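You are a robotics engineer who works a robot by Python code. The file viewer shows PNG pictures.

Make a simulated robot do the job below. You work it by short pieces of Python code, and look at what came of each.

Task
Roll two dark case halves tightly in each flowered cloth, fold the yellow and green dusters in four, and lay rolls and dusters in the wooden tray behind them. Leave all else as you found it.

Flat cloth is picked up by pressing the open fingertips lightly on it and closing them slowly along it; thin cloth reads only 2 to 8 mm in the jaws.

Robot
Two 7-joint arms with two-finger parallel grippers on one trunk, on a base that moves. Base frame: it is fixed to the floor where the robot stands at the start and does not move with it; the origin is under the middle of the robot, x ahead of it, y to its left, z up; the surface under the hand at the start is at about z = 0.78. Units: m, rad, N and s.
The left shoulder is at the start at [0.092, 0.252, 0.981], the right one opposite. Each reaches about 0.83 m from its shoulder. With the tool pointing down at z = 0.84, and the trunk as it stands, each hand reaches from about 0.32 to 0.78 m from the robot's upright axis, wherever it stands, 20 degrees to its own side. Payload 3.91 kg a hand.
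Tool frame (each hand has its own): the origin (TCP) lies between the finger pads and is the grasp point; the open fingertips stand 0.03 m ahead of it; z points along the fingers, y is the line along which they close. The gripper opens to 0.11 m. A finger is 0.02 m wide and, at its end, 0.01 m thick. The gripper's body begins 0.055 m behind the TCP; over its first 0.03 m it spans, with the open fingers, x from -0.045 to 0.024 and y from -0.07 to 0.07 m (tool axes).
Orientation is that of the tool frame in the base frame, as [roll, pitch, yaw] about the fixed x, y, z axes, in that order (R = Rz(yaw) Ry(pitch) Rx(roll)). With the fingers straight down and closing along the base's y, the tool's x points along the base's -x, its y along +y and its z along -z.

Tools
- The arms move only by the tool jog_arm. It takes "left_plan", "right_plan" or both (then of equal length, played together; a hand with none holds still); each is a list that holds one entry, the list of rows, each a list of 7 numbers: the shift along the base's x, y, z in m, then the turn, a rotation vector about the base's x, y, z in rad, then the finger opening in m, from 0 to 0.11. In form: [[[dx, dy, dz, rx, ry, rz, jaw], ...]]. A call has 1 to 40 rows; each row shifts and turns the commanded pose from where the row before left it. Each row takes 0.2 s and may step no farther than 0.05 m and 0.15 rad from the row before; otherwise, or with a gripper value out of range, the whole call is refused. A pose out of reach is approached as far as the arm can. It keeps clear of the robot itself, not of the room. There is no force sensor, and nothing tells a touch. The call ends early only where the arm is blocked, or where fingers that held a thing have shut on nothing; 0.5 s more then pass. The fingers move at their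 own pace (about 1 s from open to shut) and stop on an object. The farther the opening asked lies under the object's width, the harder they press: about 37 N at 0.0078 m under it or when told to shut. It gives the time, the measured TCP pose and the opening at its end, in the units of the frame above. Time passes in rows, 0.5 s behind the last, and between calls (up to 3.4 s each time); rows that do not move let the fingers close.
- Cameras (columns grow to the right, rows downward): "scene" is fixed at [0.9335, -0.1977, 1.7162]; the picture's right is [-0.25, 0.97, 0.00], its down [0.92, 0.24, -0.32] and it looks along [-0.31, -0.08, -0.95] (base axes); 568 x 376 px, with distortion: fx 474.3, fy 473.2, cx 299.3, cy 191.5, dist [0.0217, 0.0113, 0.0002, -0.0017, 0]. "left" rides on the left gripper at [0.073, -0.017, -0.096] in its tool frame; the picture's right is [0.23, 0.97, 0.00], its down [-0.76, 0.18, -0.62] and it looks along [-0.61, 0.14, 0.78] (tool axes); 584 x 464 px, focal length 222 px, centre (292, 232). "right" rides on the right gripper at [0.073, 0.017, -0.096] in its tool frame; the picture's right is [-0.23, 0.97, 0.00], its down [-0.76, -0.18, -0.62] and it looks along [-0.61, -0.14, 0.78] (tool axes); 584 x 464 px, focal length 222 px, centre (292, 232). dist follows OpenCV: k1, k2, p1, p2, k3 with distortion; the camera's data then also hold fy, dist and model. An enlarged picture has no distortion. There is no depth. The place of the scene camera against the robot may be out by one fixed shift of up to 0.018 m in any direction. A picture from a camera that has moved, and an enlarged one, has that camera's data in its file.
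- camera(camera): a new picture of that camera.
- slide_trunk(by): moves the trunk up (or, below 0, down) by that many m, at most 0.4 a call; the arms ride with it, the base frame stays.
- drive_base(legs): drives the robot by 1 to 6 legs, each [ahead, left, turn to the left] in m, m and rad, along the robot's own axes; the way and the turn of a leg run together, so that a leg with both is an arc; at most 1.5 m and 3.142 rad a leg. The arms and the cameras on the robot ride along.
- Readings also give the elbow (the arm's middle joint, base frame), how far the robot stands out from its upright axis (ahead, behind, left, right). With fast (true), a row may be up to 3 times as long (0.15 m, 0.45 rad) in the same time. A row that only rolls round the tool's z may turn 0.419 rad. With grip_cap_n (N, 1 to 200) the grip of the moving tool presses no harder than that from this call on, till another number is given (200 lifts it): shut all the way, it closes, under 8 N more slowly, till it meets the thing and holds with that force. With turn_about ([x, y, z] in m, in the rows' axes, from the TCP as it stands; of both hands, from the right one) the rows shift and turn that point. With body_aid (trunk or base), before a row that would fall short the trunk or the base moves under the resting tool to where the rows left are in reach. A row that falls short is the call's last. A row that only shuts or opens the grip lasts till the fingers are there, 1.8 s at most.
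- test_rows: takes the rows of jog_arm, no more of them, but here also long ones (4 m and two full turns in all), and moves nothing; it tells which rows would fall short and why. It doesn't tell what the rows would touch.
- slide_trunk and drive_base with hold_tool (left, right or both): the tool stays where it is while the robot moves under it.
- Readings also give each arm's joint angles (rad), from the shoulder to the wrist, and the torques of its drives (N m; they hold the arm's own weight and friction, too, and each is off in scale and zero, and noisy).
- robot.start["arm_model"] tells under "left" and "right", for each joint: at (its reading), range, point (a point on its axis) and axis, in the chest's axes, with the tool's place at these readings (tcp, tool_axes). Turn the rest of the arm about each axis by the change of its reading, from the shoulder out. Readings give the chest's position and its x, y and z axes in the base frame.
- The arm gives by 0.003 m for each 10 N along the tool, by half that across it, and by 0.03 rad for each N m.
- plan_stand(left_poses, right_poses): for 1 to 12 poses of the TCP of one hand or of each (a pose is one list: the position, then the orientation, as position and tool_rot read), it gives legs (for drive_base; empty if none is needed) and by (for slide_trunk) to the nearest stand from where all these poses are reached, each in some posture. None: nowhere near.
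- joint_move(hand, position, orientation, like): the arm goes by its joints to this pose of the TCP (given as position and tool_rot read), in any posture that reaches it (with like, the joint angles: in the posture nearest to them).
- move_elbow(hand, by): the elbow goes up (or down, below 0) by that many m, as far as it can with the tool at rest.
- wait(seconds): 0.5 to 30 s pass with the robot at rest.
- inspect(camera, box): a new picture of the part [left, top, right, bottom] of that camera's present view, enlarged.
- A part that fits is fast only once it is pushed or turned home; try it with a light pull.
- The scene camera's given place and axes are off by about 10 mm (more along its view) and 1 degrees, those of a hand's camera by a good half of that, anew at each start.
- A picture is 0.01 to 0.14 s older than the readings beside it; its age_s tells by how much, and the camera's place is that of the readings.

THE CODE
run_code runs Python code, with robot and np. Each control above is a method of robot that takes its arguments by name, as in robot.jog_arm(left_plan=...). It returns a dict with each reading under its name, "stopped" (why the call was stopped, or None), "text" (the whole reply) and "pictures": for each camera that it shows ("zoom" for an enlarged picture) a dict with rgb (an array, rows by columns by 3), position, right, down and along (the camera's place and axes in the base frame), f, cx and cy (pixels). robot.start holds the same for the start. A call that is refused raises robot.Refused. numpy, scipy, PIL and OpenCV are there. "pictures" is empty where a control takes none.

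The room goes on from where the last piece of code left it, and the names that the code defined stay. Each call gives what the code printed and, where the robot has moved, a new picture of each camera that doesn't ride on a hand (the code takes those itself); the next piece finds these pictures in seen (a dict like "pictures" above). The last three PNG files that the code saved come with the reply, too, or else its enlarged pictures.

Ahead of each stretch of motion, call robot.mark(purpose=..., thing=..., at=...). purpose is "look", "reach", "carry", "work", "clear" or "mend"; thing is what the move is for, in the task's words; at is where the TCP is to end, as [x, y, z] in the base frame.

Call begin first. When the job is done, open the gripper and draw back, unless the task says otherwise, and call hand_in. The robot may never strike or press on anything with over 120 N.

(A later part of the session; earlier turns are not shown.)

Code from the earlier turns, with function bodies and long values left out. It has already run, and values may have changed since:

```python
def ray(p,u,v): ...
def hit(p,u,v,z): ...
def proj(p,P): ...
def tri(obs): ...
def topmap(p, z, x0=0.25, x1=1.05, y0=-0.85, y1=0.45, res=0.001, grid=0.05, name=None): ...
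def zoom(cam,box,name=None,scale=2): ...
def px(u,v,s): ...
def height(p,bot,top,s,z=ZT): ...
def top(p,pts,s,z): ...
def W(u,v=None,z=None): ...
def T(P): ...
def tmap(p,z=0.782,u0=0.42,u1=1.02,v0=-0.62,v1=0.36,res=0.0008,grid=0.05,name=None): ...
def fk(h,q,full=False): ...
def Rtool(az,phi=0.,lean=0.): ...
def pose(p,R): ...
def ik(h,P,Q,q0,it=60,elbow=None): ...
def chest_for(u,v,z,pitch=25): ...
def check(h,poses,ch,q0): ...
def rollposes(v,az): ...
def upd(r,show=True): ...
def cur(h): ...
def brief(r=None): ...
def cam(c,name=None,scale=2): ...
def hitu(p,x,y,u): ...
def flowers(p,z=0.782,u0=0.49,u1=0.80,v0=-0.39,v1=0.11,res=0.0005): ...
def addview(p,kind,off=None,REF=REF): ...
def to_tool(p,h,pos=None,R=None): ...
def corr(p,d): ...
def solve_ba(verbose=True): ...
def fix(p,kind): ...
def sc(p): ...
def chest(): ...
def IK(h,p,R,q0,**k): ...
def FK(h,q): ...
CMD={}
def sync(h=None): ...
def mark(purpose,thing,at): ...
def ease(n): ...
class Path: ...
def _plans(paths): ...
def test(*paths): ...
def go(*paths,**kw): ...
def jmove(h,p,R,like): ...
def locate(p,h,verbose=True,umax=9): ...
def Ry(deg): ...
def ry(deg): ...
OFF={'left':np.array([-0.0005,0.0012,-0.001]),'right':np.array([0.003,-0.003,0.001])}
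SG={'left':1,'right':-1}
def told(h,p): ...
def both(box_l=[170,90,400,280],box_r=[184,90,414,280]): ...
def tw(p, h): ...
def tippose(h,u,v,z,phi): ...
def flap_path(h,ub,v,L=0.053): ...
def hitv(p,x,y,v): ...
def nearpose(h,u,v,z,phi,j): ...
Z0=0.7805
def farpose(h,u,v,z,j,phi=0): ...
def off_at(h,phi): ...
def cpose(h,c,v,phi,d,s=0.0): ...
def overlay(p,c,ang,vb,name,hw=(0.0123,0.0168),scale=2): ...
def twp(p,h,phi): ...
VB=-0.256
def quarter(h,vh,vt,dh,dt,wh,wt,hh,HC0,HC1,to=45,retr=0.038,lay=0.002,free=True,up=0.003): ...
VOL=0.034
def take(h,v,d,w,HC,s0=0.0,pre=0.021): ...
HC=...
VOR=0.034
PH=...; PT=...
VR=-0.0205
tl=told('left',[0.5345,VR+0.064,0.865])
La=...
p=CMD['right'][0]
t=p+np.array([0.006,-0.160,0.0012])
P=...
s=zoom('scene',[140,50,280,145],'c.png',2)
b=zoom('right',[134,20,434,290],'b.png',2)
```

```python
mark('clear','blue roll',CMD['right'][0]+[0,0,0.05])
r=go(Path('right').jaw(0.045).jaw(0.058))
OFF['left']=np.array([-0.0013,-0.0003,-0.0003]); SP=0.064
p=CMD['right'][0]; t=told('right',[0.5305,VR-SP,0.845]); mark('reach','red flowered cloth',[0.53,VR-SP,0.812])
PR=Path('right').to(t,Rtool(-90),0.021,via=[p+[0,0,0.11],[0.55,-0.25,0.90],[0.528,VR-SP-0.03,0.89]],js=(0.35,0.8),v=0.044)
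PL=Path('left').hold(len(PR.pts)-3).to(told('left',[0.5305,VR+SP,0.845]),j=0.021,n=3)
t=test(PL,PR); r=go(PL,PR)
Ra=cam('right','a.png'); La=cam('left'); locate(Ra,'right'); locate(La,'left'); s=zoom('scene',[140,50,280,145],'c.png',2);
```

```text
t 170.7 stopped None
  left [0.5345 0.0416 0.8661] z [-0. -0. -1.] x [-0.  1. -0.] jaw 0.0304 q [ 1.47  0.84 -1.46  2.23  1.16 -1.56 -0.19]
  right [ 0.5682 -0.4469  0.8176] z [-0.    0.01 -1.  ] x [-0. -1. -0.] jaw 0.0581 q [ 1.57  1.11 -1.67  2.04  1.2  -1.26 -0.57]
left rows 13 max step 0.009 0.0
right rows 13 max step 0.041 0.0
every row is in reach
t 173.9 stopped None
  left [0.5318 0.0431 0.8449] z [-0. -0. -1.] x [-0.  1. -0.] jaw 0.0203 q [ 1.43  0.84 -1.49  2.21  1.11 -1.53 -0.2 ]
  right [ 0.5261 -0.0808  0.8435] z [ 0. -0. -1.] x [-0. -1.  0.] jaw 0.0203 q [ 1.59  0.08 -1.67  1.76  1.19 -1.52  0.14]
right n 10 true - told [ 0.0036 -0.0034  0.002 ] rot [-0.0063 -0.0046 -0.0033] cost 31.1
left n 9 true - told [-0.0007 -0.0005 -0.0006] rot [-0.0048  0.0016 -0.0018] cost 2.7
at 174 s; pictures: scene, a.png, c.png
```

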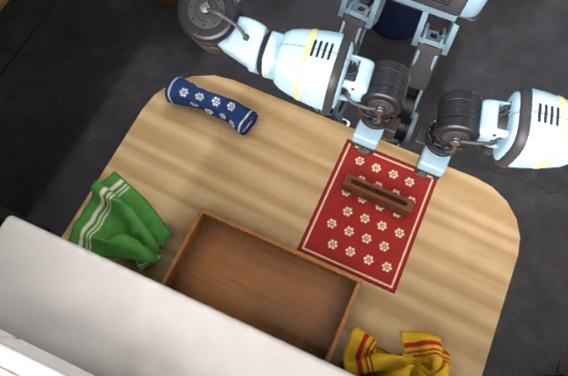

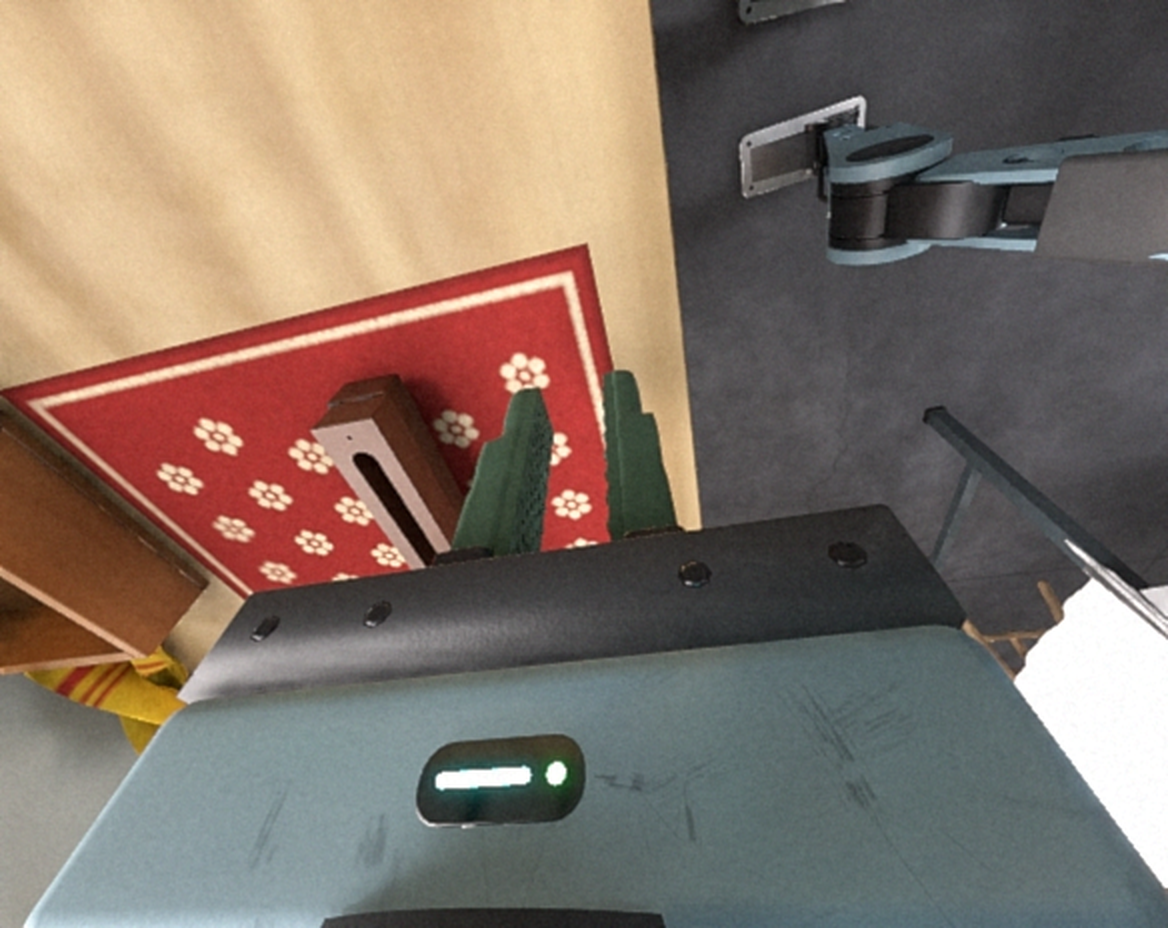

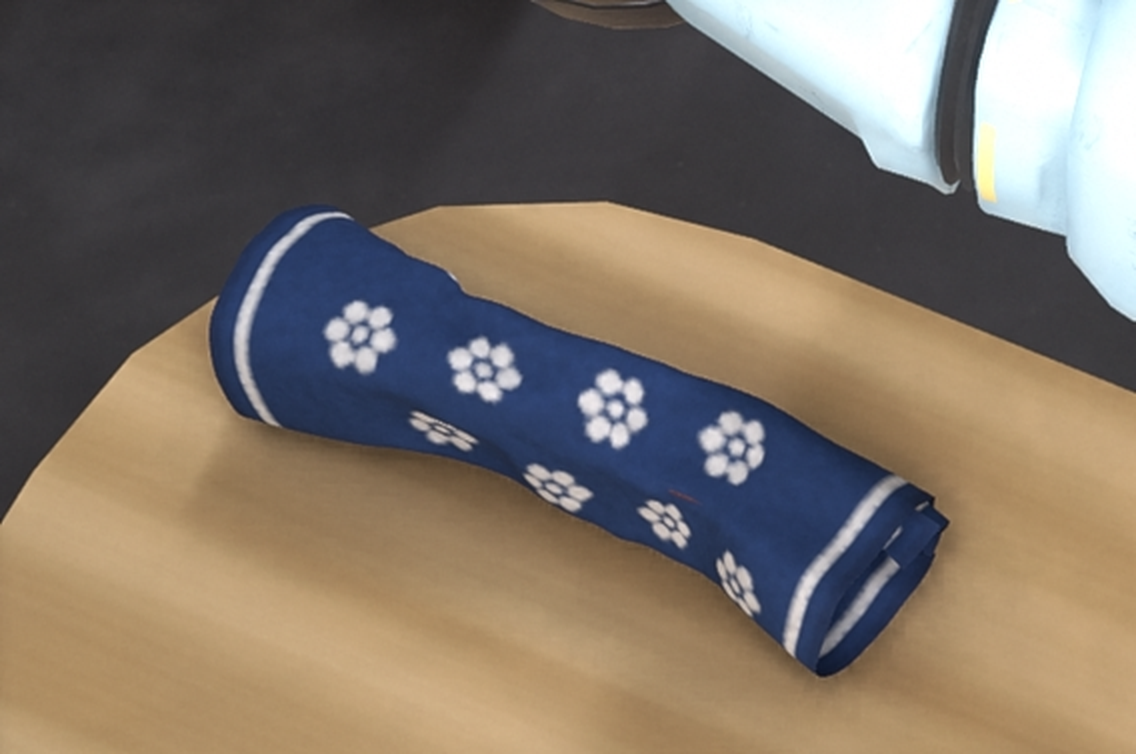

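```python
OFF['left']=np.array([-0.0008,-0.0004,-0.0006]); OFF['right']=np.array([0.0034,-0.0036,0.0012])
Ps=[]
for h in ('left','right'):
    t=told(h,[0.5310,VR+SG[h]*SP,0.8108]); Ps.append(Path(h).to(t+[0,0,0.008],n=3).to(t,n=2).hold(1))
r=go(*Ps)
dz={h:cur(h)[0][2]-CMD[h][0][2] for h in CMD}; print(dz)
if min(dz.values())>0.0008:
    mark('work','red flowered cloth',[0.537,VR+SP,0.812])
    Ps=[]
    for h in ('left','right'):
        P=Path(h)
        for j in [0.0165,0.0128,0.009,0.005]: P.add(P.p+[0.0015,0,0],j=j)
        Ps.append(P.jaw(0.0,2))
    r=go(*Ps,grip_cap_n=24)
a,b=both()
```

```text
dev right [-0.0005 -0.0006  0.0015] 0.005
t 175.2 stopped None
  left [0.5317 0.0432 0.8125] z [-0. -0. -1.] x [-0.  1. -0.] jaw 0.0203 q [ 1.38  0.82 -1.52  2.15  1.03 -1.47 -0.22]
  right [ 0.5271 -0.0815  0.8111] z [ 0. -0. -1.] x [-0. -1. -0.] jaw 0.0202 q [ 1.54  0.07 -1.71  1.7   1.14 -1.47  0.11]
{'left': np.float64(0.0010999999999999899), 'right': np.float64(0.0015000000000000568)}
  dev left [-0.0003 -0.0006  0.0014] 0.006
  dev right [-0.001  -0.0004  0.0016] 0.006
t 181.6 stopped None
  left [0.5375 0.0433 0.8128] z [ 0. -0. -1.] x [-0.  1. -0.] jaw 0.0 q [ 1.38  0.82 -1.52  2.13  1.04 -1.47 -0.23]
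  right [ 0.5326 -0.0813  0.8112] z [-0.    0.01 -1.  ] x [-0. -1. -0.] jaw 0.0 q [ 1.54  0.08 -1.7   1.69  1.14 -1.46  0.09]
at 182 s; pictures: scene, a.png, b.png
```

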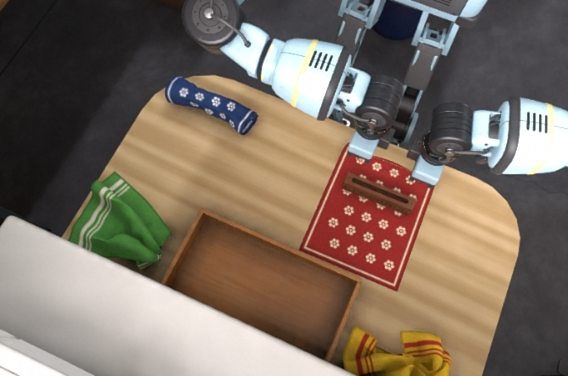

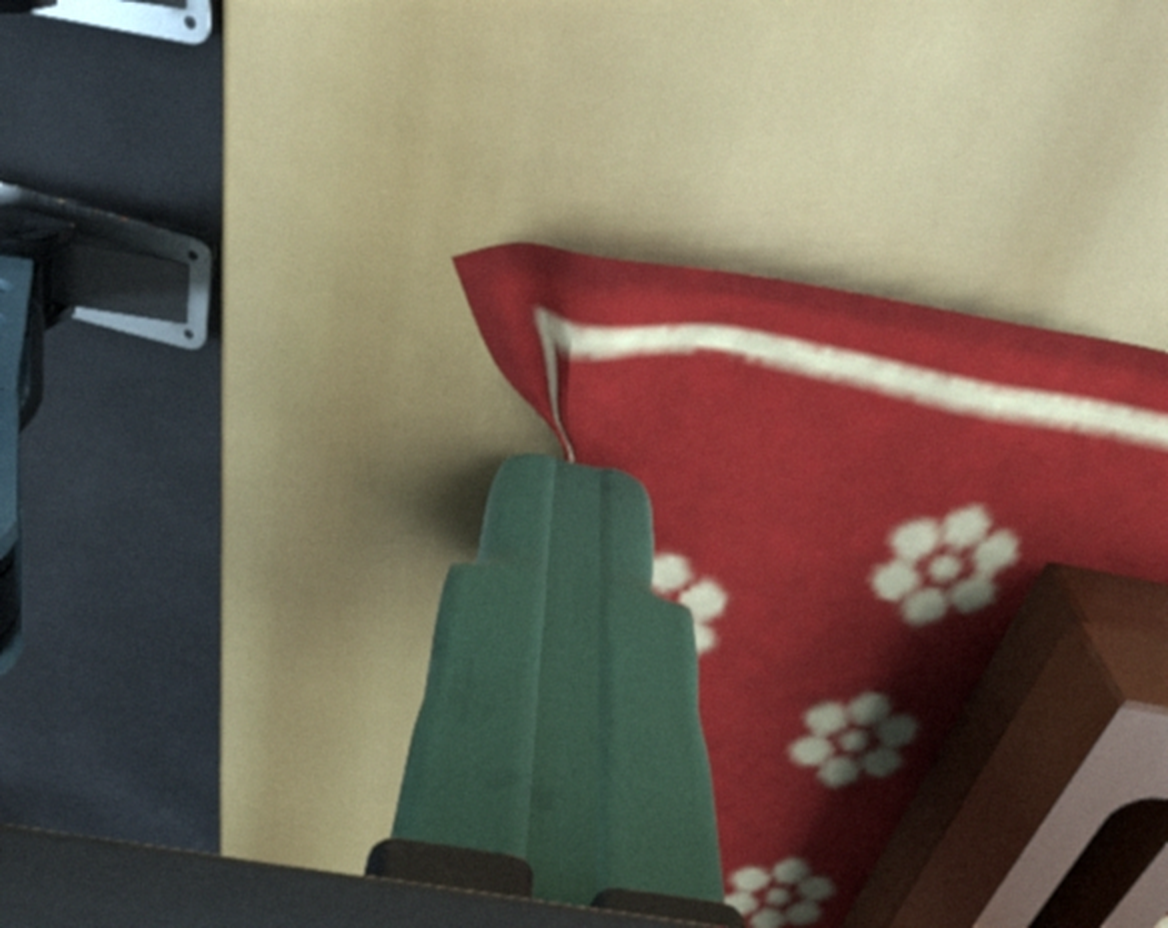

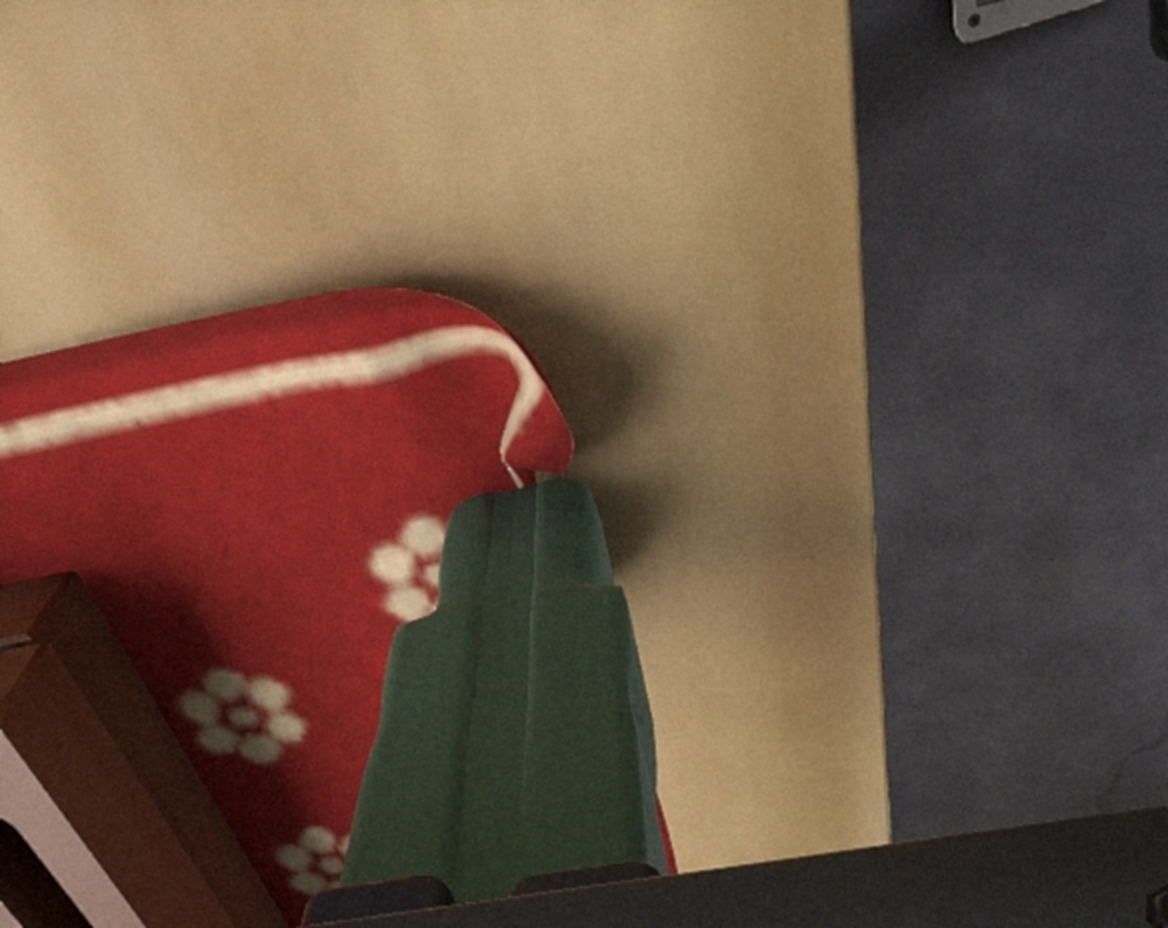

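```python
aq=tw(a,'left'); bq=tw(b,'right')
print(T(top(aq,[(1050,563)],2,0.7805)),T(top(bq,[(78,571)],2,0.7805)),[cur(h)[0]+OFF[h] for h in CMD])
Ps=[Path(h).add(CMD[h][0]+[0.002,0,0.006]).add(CMD[h][0]+[0.004,0,0.013]).hold(1) for h in ('left','right')]
r=go(*Ps); a,b=both()
```

```text
[[0.6047 0.052  0.7805]] [[ 0.6021 -0.0935  0.7805]] [array([0.5367, 0.0429, 0.8122]), array([ 0.536 , -0.0849,  0.8124])]
t 182.5 stopped None
  left [0.542  0.0438 0.8239] z [ 0. -0. -1.] x [-0.  1. -0.] jaw 0.0 q [ 1.4   0.82 -1.5   2.14  1.07 -1.49 -0.23]
  right [ 0.5376 -0.0812  0.823 ] z [-0.  0. -1.] x [-0. -1. -0.] jaw 0.0 q [ 1.56  0.08 -1.68  1.69  1.16 -1.48  0.08]
at 183 s; pictures: scene, a.png, b.png
```

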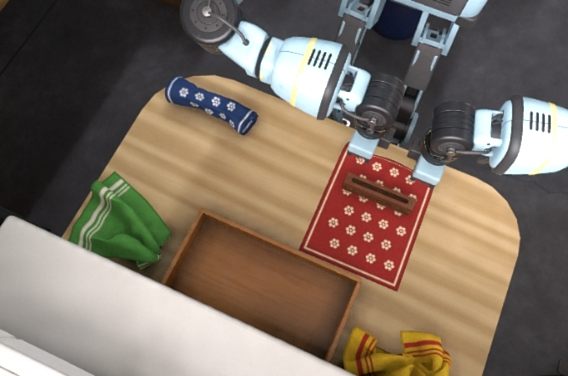

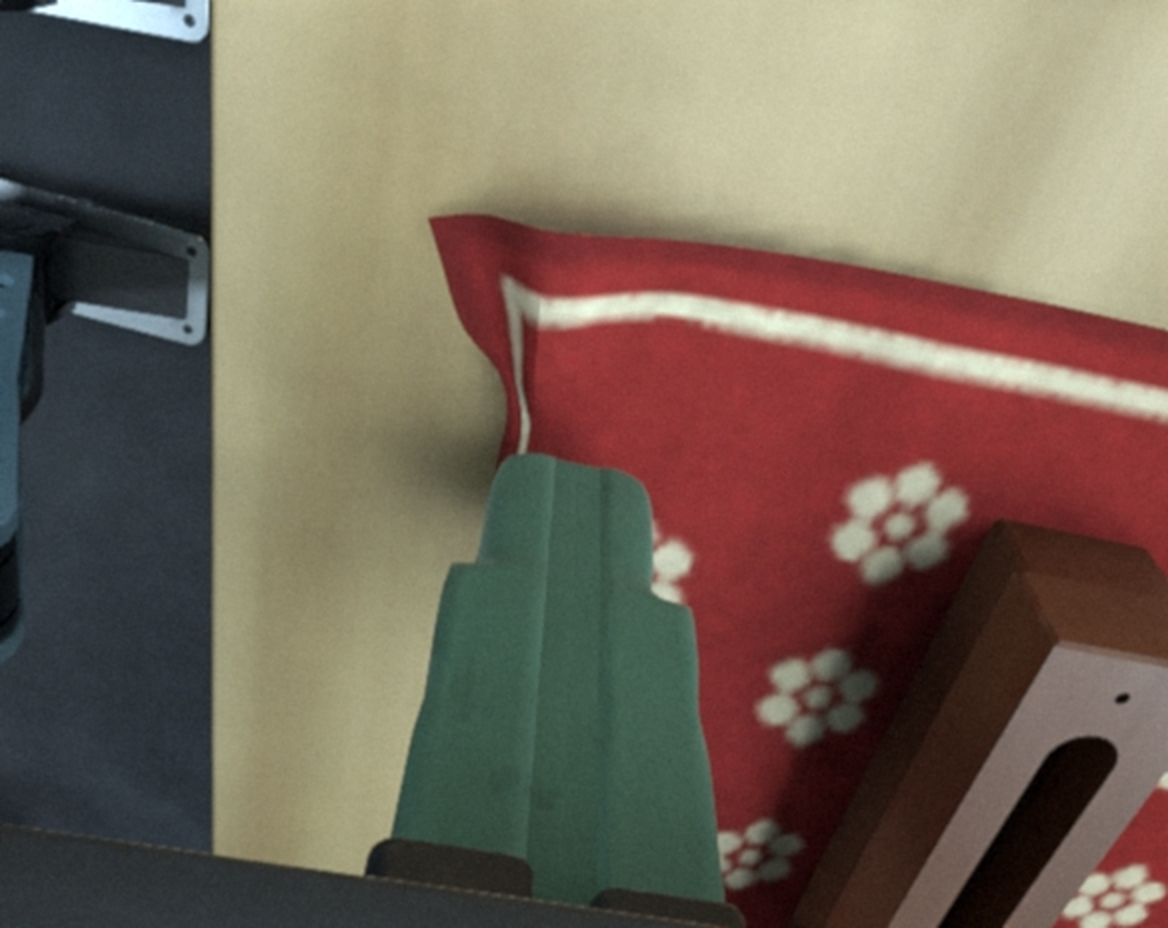

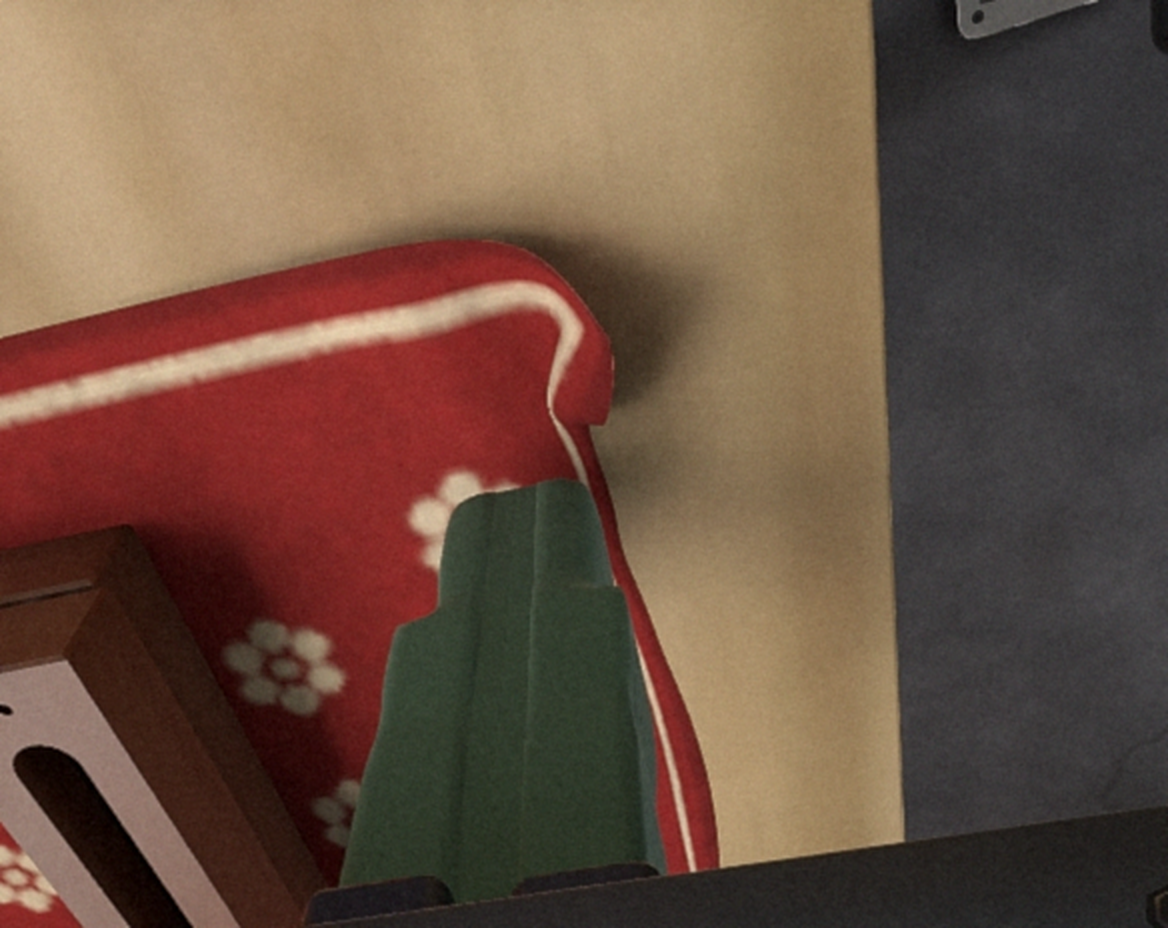

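```python
aq=tw(a,'left'); bq=tw(b,'right')
print('edge',T(top(aq,[(500,465),(503,400)],2,0.782)),T(top(bq,[(605,490),(630,590)],2,0.782)))
mark('mend','red flowered cloth',[0.541,VR+SP,0.812])
Ps=[]
for h in ('left','right'):
    t=told(h,[0.5405,VR+SG[h]*SP,0.8104]); P=Path(h).add(t+[0,0,0.013],j=0.028).hold(1).to(t,n=2).hold(1); Ps.append(P)
r=go(*Ps); a,b=both()
```

```text
edge [[0.5314 0.0453 0.782 ]
 [0.5302 0.055  0.782 ]] [[ 0.5304 -0.0842  0.782 ]
 [ 0.5299 -0.066   0.782 ]]
  dev left [-0.     -0.0008  0.0013] 0.009
  dev right [-0.0001 -0.001   0.0015] 0.006
t 184.2 stopped None
  left [0.5413 0.0431 0.8123] z [ 0.01 -0.   -1.  ] x [-0.  1. -0.] jaw 0.0279 q [ 1.4   0.82 -1.53  2.13  1.04 -1.46 -0.23]
  right [ 0.537  -0.0819  0.8107] z [-0.    0.01 -1.  ] x [-0. -1. -0.] jaw 0.0279 q [ 1.54  0.08 -1.7   1.68  1.14 -1.46  0.08]
at 184 s; pictures: scene, a.png, b.png
```

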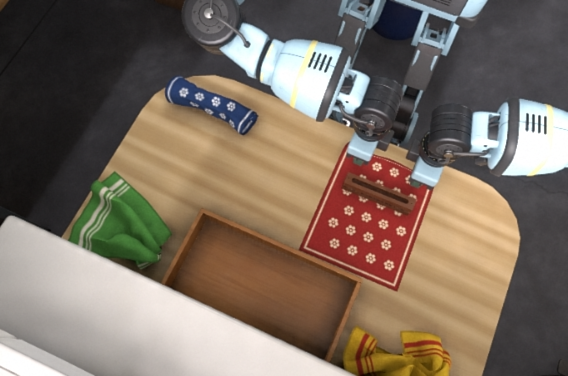

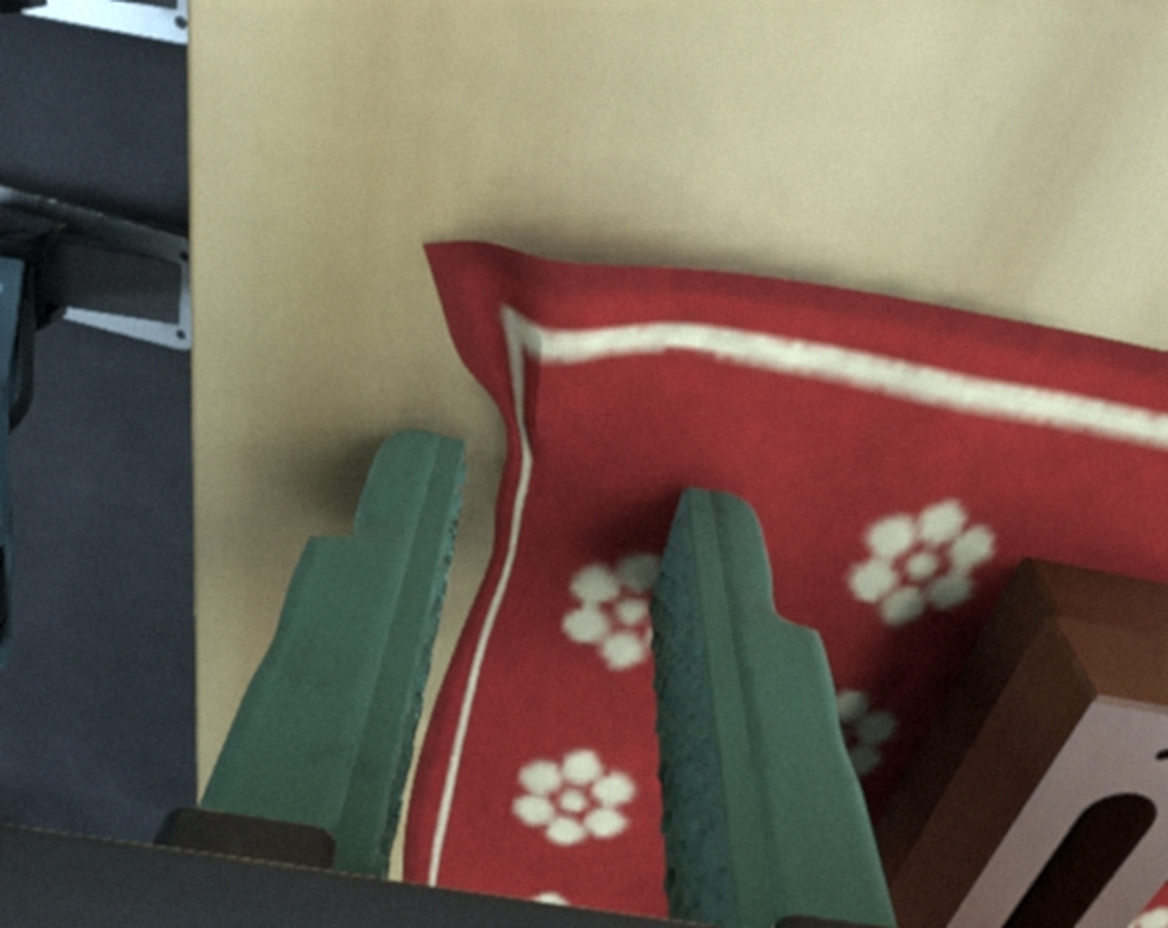

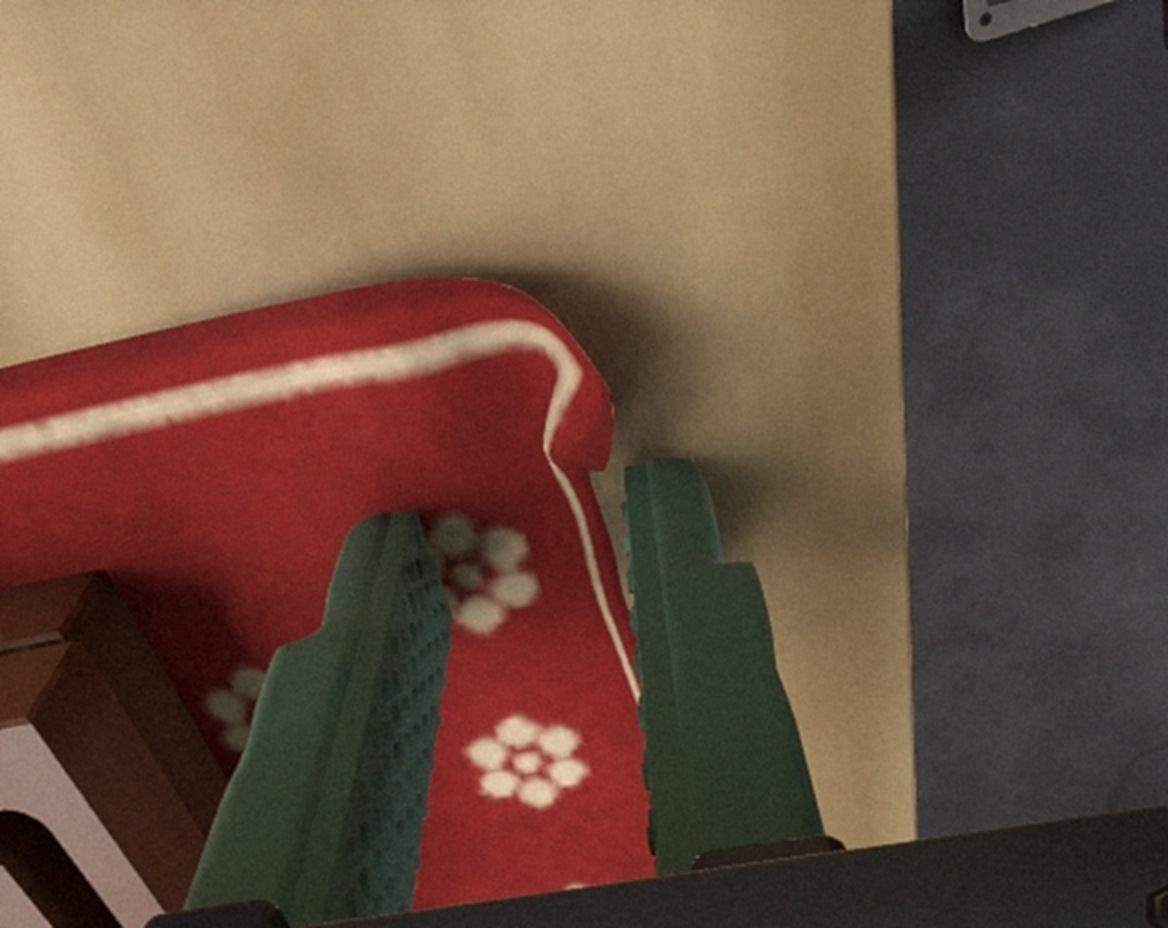

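```python
Ps=[]
for h in ('left','right'):
    P=Path(h)
    for j in [0.0245,0.021,0.017,0.013,0.009,0.005]: P.add(P.p+[0.0016,0,0],j=j)
    Ps.append(P.jaw(0.0,2))
r=go(*Ps,grip_cap_n=24); a,b=both()
```

```text
dev left [-0.0006 -0.0014  0.0015] 0.004
  dev right [-0.0009 -0.0002  0.0017] 0.006
t 186.6 stopped None
  left [0.5503 0.0425 0.8125] z [ 0. -0. -1.] x [ 0.  1. -0.] jaw 0.0018 q [ 1.41  0.8  -1.52  2.09  1.06 -1.46 -0.26]
  right [ 0.5458 -0.0811  0.8109] z [-0.    0.01 -1.  ] x [-0. -1. -0.] jaw 0.0018 q [ 1.55  0.07 -1.69  1.65  1.15 -1.46  0.05]
at 187 s; pictures: scene, a.png, b.png
```

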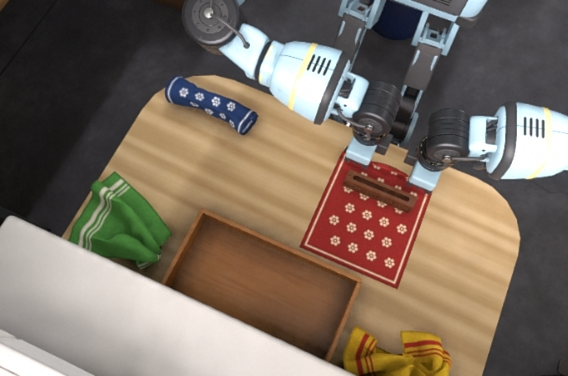

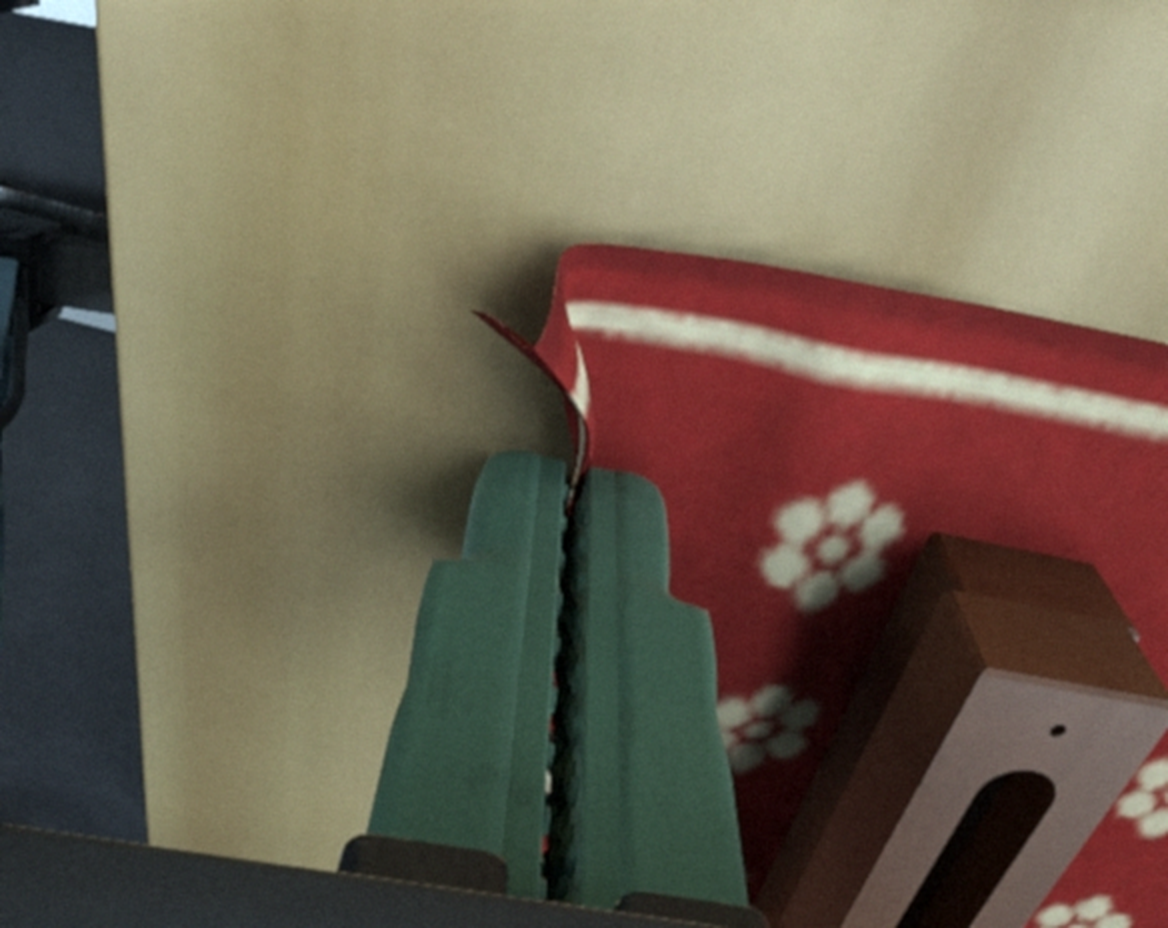

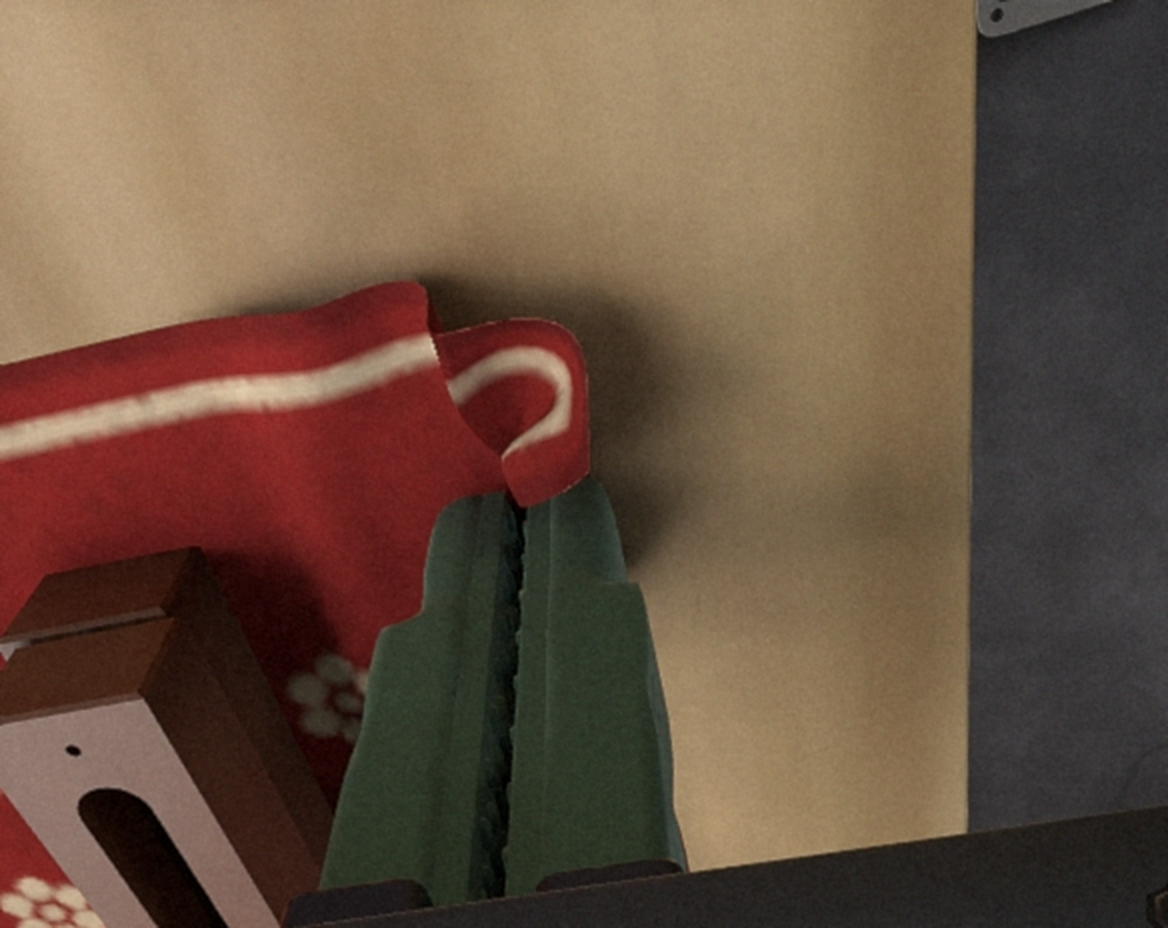

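```python
aq=tw(a,'left'); bq=tw(b,'right')
l=T(top(aq,[(935,533),(1093,563)],2,0.7805)); rr=T(top(bq,[(198,546),(47,575)],2,0.7805)); print(l,rr,T(top(aq,[(1058,730)],2,0.8148)),T(top(bq,[(73,751)],2,0.8148)))
UB={'left':l[0,0],'right':rr[0,0]}; Ls={h:UB[h]-(cur(h)[0]+OFF[h])[0] for h in UB}; print(Ls)
mark('work','red flowered cloth',[0.633,VR+SP,0.848])
Ps=[]
for h in ('left','right'):
    P=flap_path(h,UB[h],VR+SG[h]*SP,Ls[h]+0.001); Ps.append(P)
t=test(*Ps)
if 'every row is in reach' in t['text']:
    r=go(*Ps); a,b=both(); zoom('scene',[300,140,450,240],'c.png',2)
```

```text
[[0.5995 0.052  0.7805]
 [0.6233 0.0523 0.7805]] [[ 0.5966 -0.0934  0.7805]
 [ 0.6203 -0.0936  0.7805]] [[0.608  0.0476 0.8148]] [[ 0.6064 -0.0869  0.8148]]
{'left': np.float64(0.05003607474035465), 'right': np.float64(0.047387017664208275)}
left rows 9 max step 0.016 0.105
right rows 9 max step 0.016 0.105
every row is in reach
t 188.8 stopped None
  left [0.6303 0.0426 0.849 ] z [-0.57 -0.   -0.82] x [ 0.  1. -0.] jaw 0.0018 q [ 1.54  0.5  -1.43  1.32  1.68 -1.83 -0.72]
  right [ 0.6207 -0.0818  0.8468] z [-0.57  0.   -0.82] x [-0. -1. -0.] jaw 0.0018 q [ 1.57 -0.16 -1.47  0.78  1.69 -1.77 -0.61]
at 189 s; pictures: scene, a.png, b.png, c.png
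```

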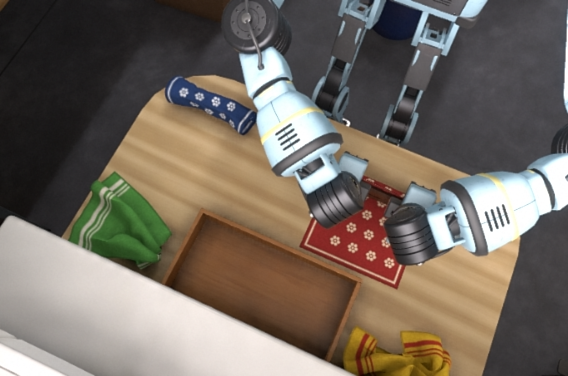

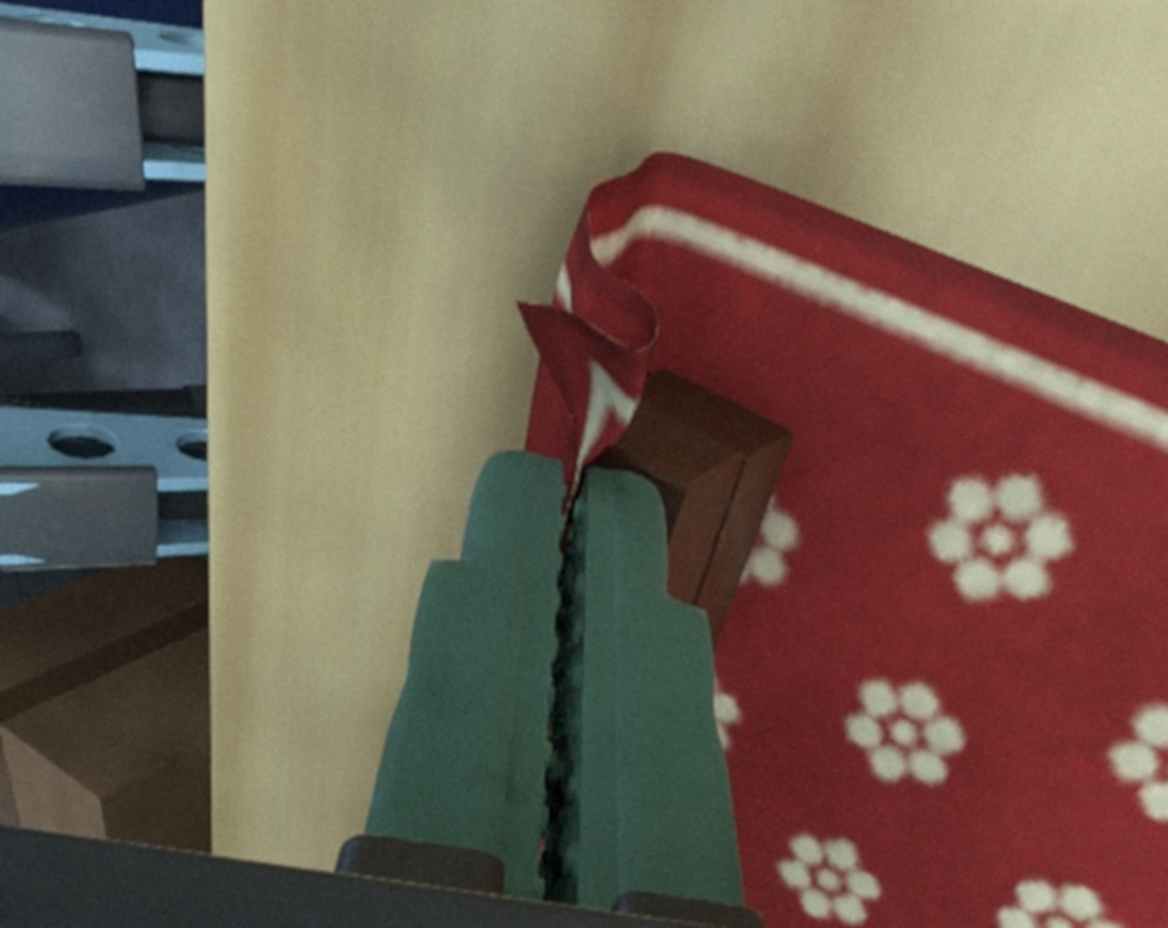

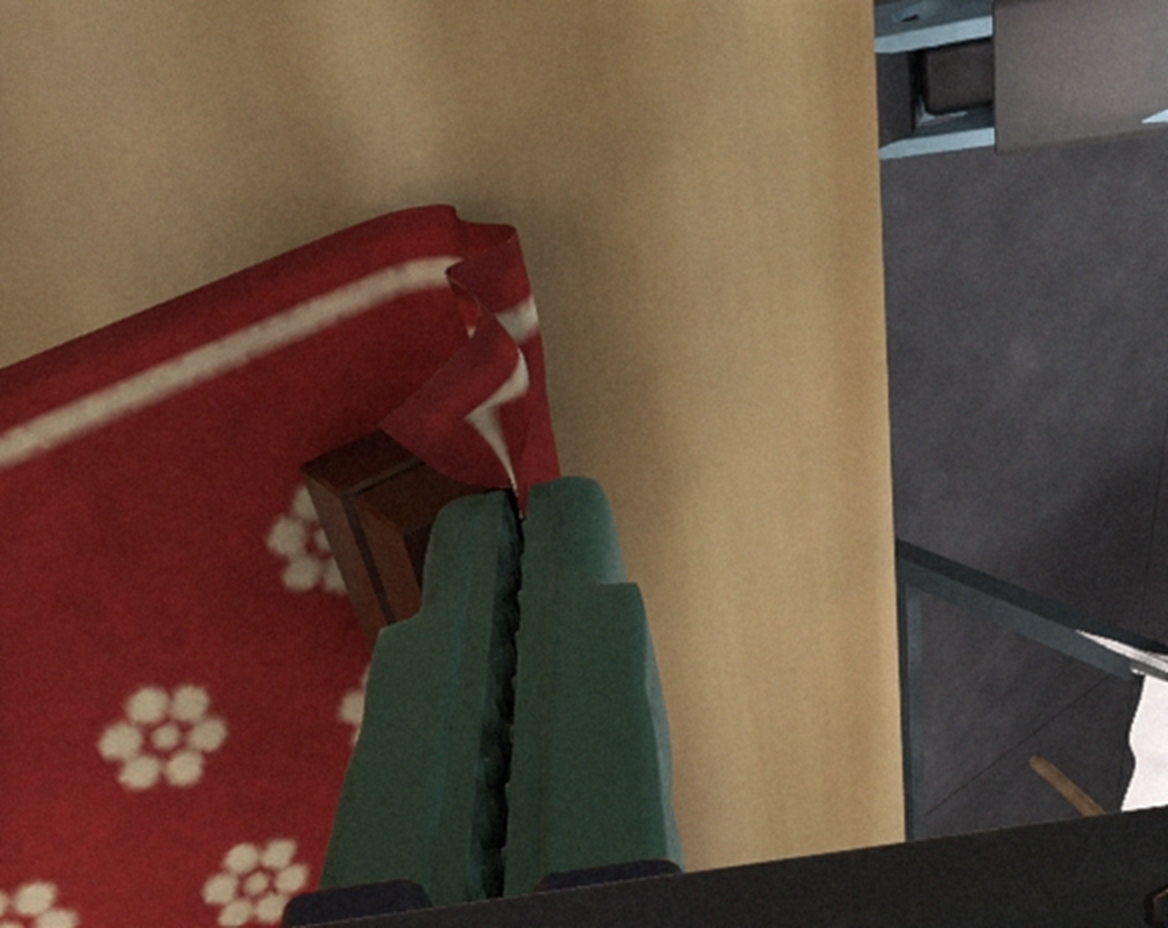

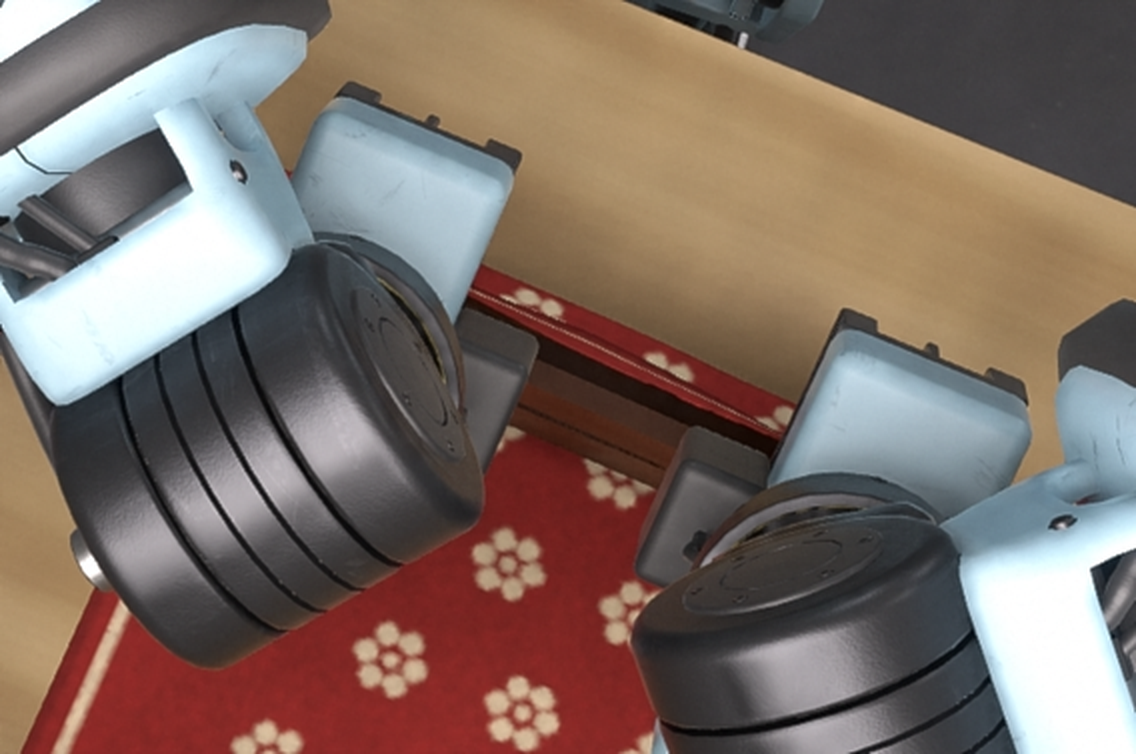

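```python
VR=-0.0207
mark('work','red flowered cloth',[0.611,VR+0.056,0.8145])
PR=Path('right').add(*tippose('right',UB['right']+0.0160,VR-SP,Z0+0.042,35))
PL=Path('left').add(*tippose('left',UB['left']+0.0185,VR+SP,Z0+0.042,35)).hold(1)
ub=UB['left']; vL=VR+0.057
PL.add(*nearpose('left',ub+0.015,VR+SP,Z0+0.049,35,0.010)).add(*nearpose('left',ub+0.012,VR+SP,Z0+0.053,32,0.024))
for f,j,z in [(25,0.034,0.056),(17,0.044,0.057),(9,0.052,0.055),(2,0.056,0.048)]:
    PL.add(*tippose('left',0.6108+0.010*f/35,VR+SP+(vL-VR-SP)*(1-f/35),Z0+z,f),j=j)
PL.to(*tippose('left',0.6108,vL,0.7842,0),n=4).hold(1)
t=test(PL,PR)
if 'every row is in reach' in t['text']:
    r=go(PL,PR); a,b=both(); zoom('scene',[300,140,450,240],'c.png',2)
```

```text
left rows 13 max step 0.013 0.14
right rows 13 max step 0.006 0.0
every row is in reach
  dev left [0.0018 0.0003 0.0155] 0.011
!! time: 191.7
left_position: [0.6109, -0.0669, 0.8303]
left_tool_rot: [-3.131, -0.002, 1.401]
left_gripper_width: 0.0556
left_joint angles: [1.497, 0.719, -1.489, 1.892, 1.183, -1.475, -0.389]
left_joint torques: [14.07, 1.48, 9.33, 3.62, 0.02, -0.31, 0.11]
left_elbow: [0.5201, 0.2241, 1.0631]
right_position: [0.603, -0.1864, 0.8459]
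right_tool_rot: [2.534, 0.002, -1.742]
right_gripper_width: 0.0018
right_joint angles: [1.578, -0.176, -1.473, 0.735, 1.682, -1.775, -0.641]
right_joint torques: [18.72, -3.82, 6.28, 2.61, 0.56, -0.33, 0.02]
right_elbow: [0.4711, -0.39, 1.064]
left joints allow a turn about the tool's z of: [2.618, -3.665]
right joints allow a turn about the tool's z of: [3.665, -
t 191.7 stopped stopped in row 12 (left hand): the arm was blocked; the commanded pose is now the measured one
  left [0.6134 0.037  0.8303] z [-0.01  0.   -1.  ] x [0. 1. 0.] jaw 0.0556 q [ 1.5   0.72 -1.49  1.89  1.18 -1.48 -0.39]
  right [ 0.6258 -0.0821  0.8459] z [-0.57  0.   -0.82] x [-0. -1. -0.] jaw 0.0018 q [ 1.58 -0.18 -1.47  0.74  1.68 -1.78 -0.64]
at 192 s; pictures: scene, a.png, b.png, c.png
```

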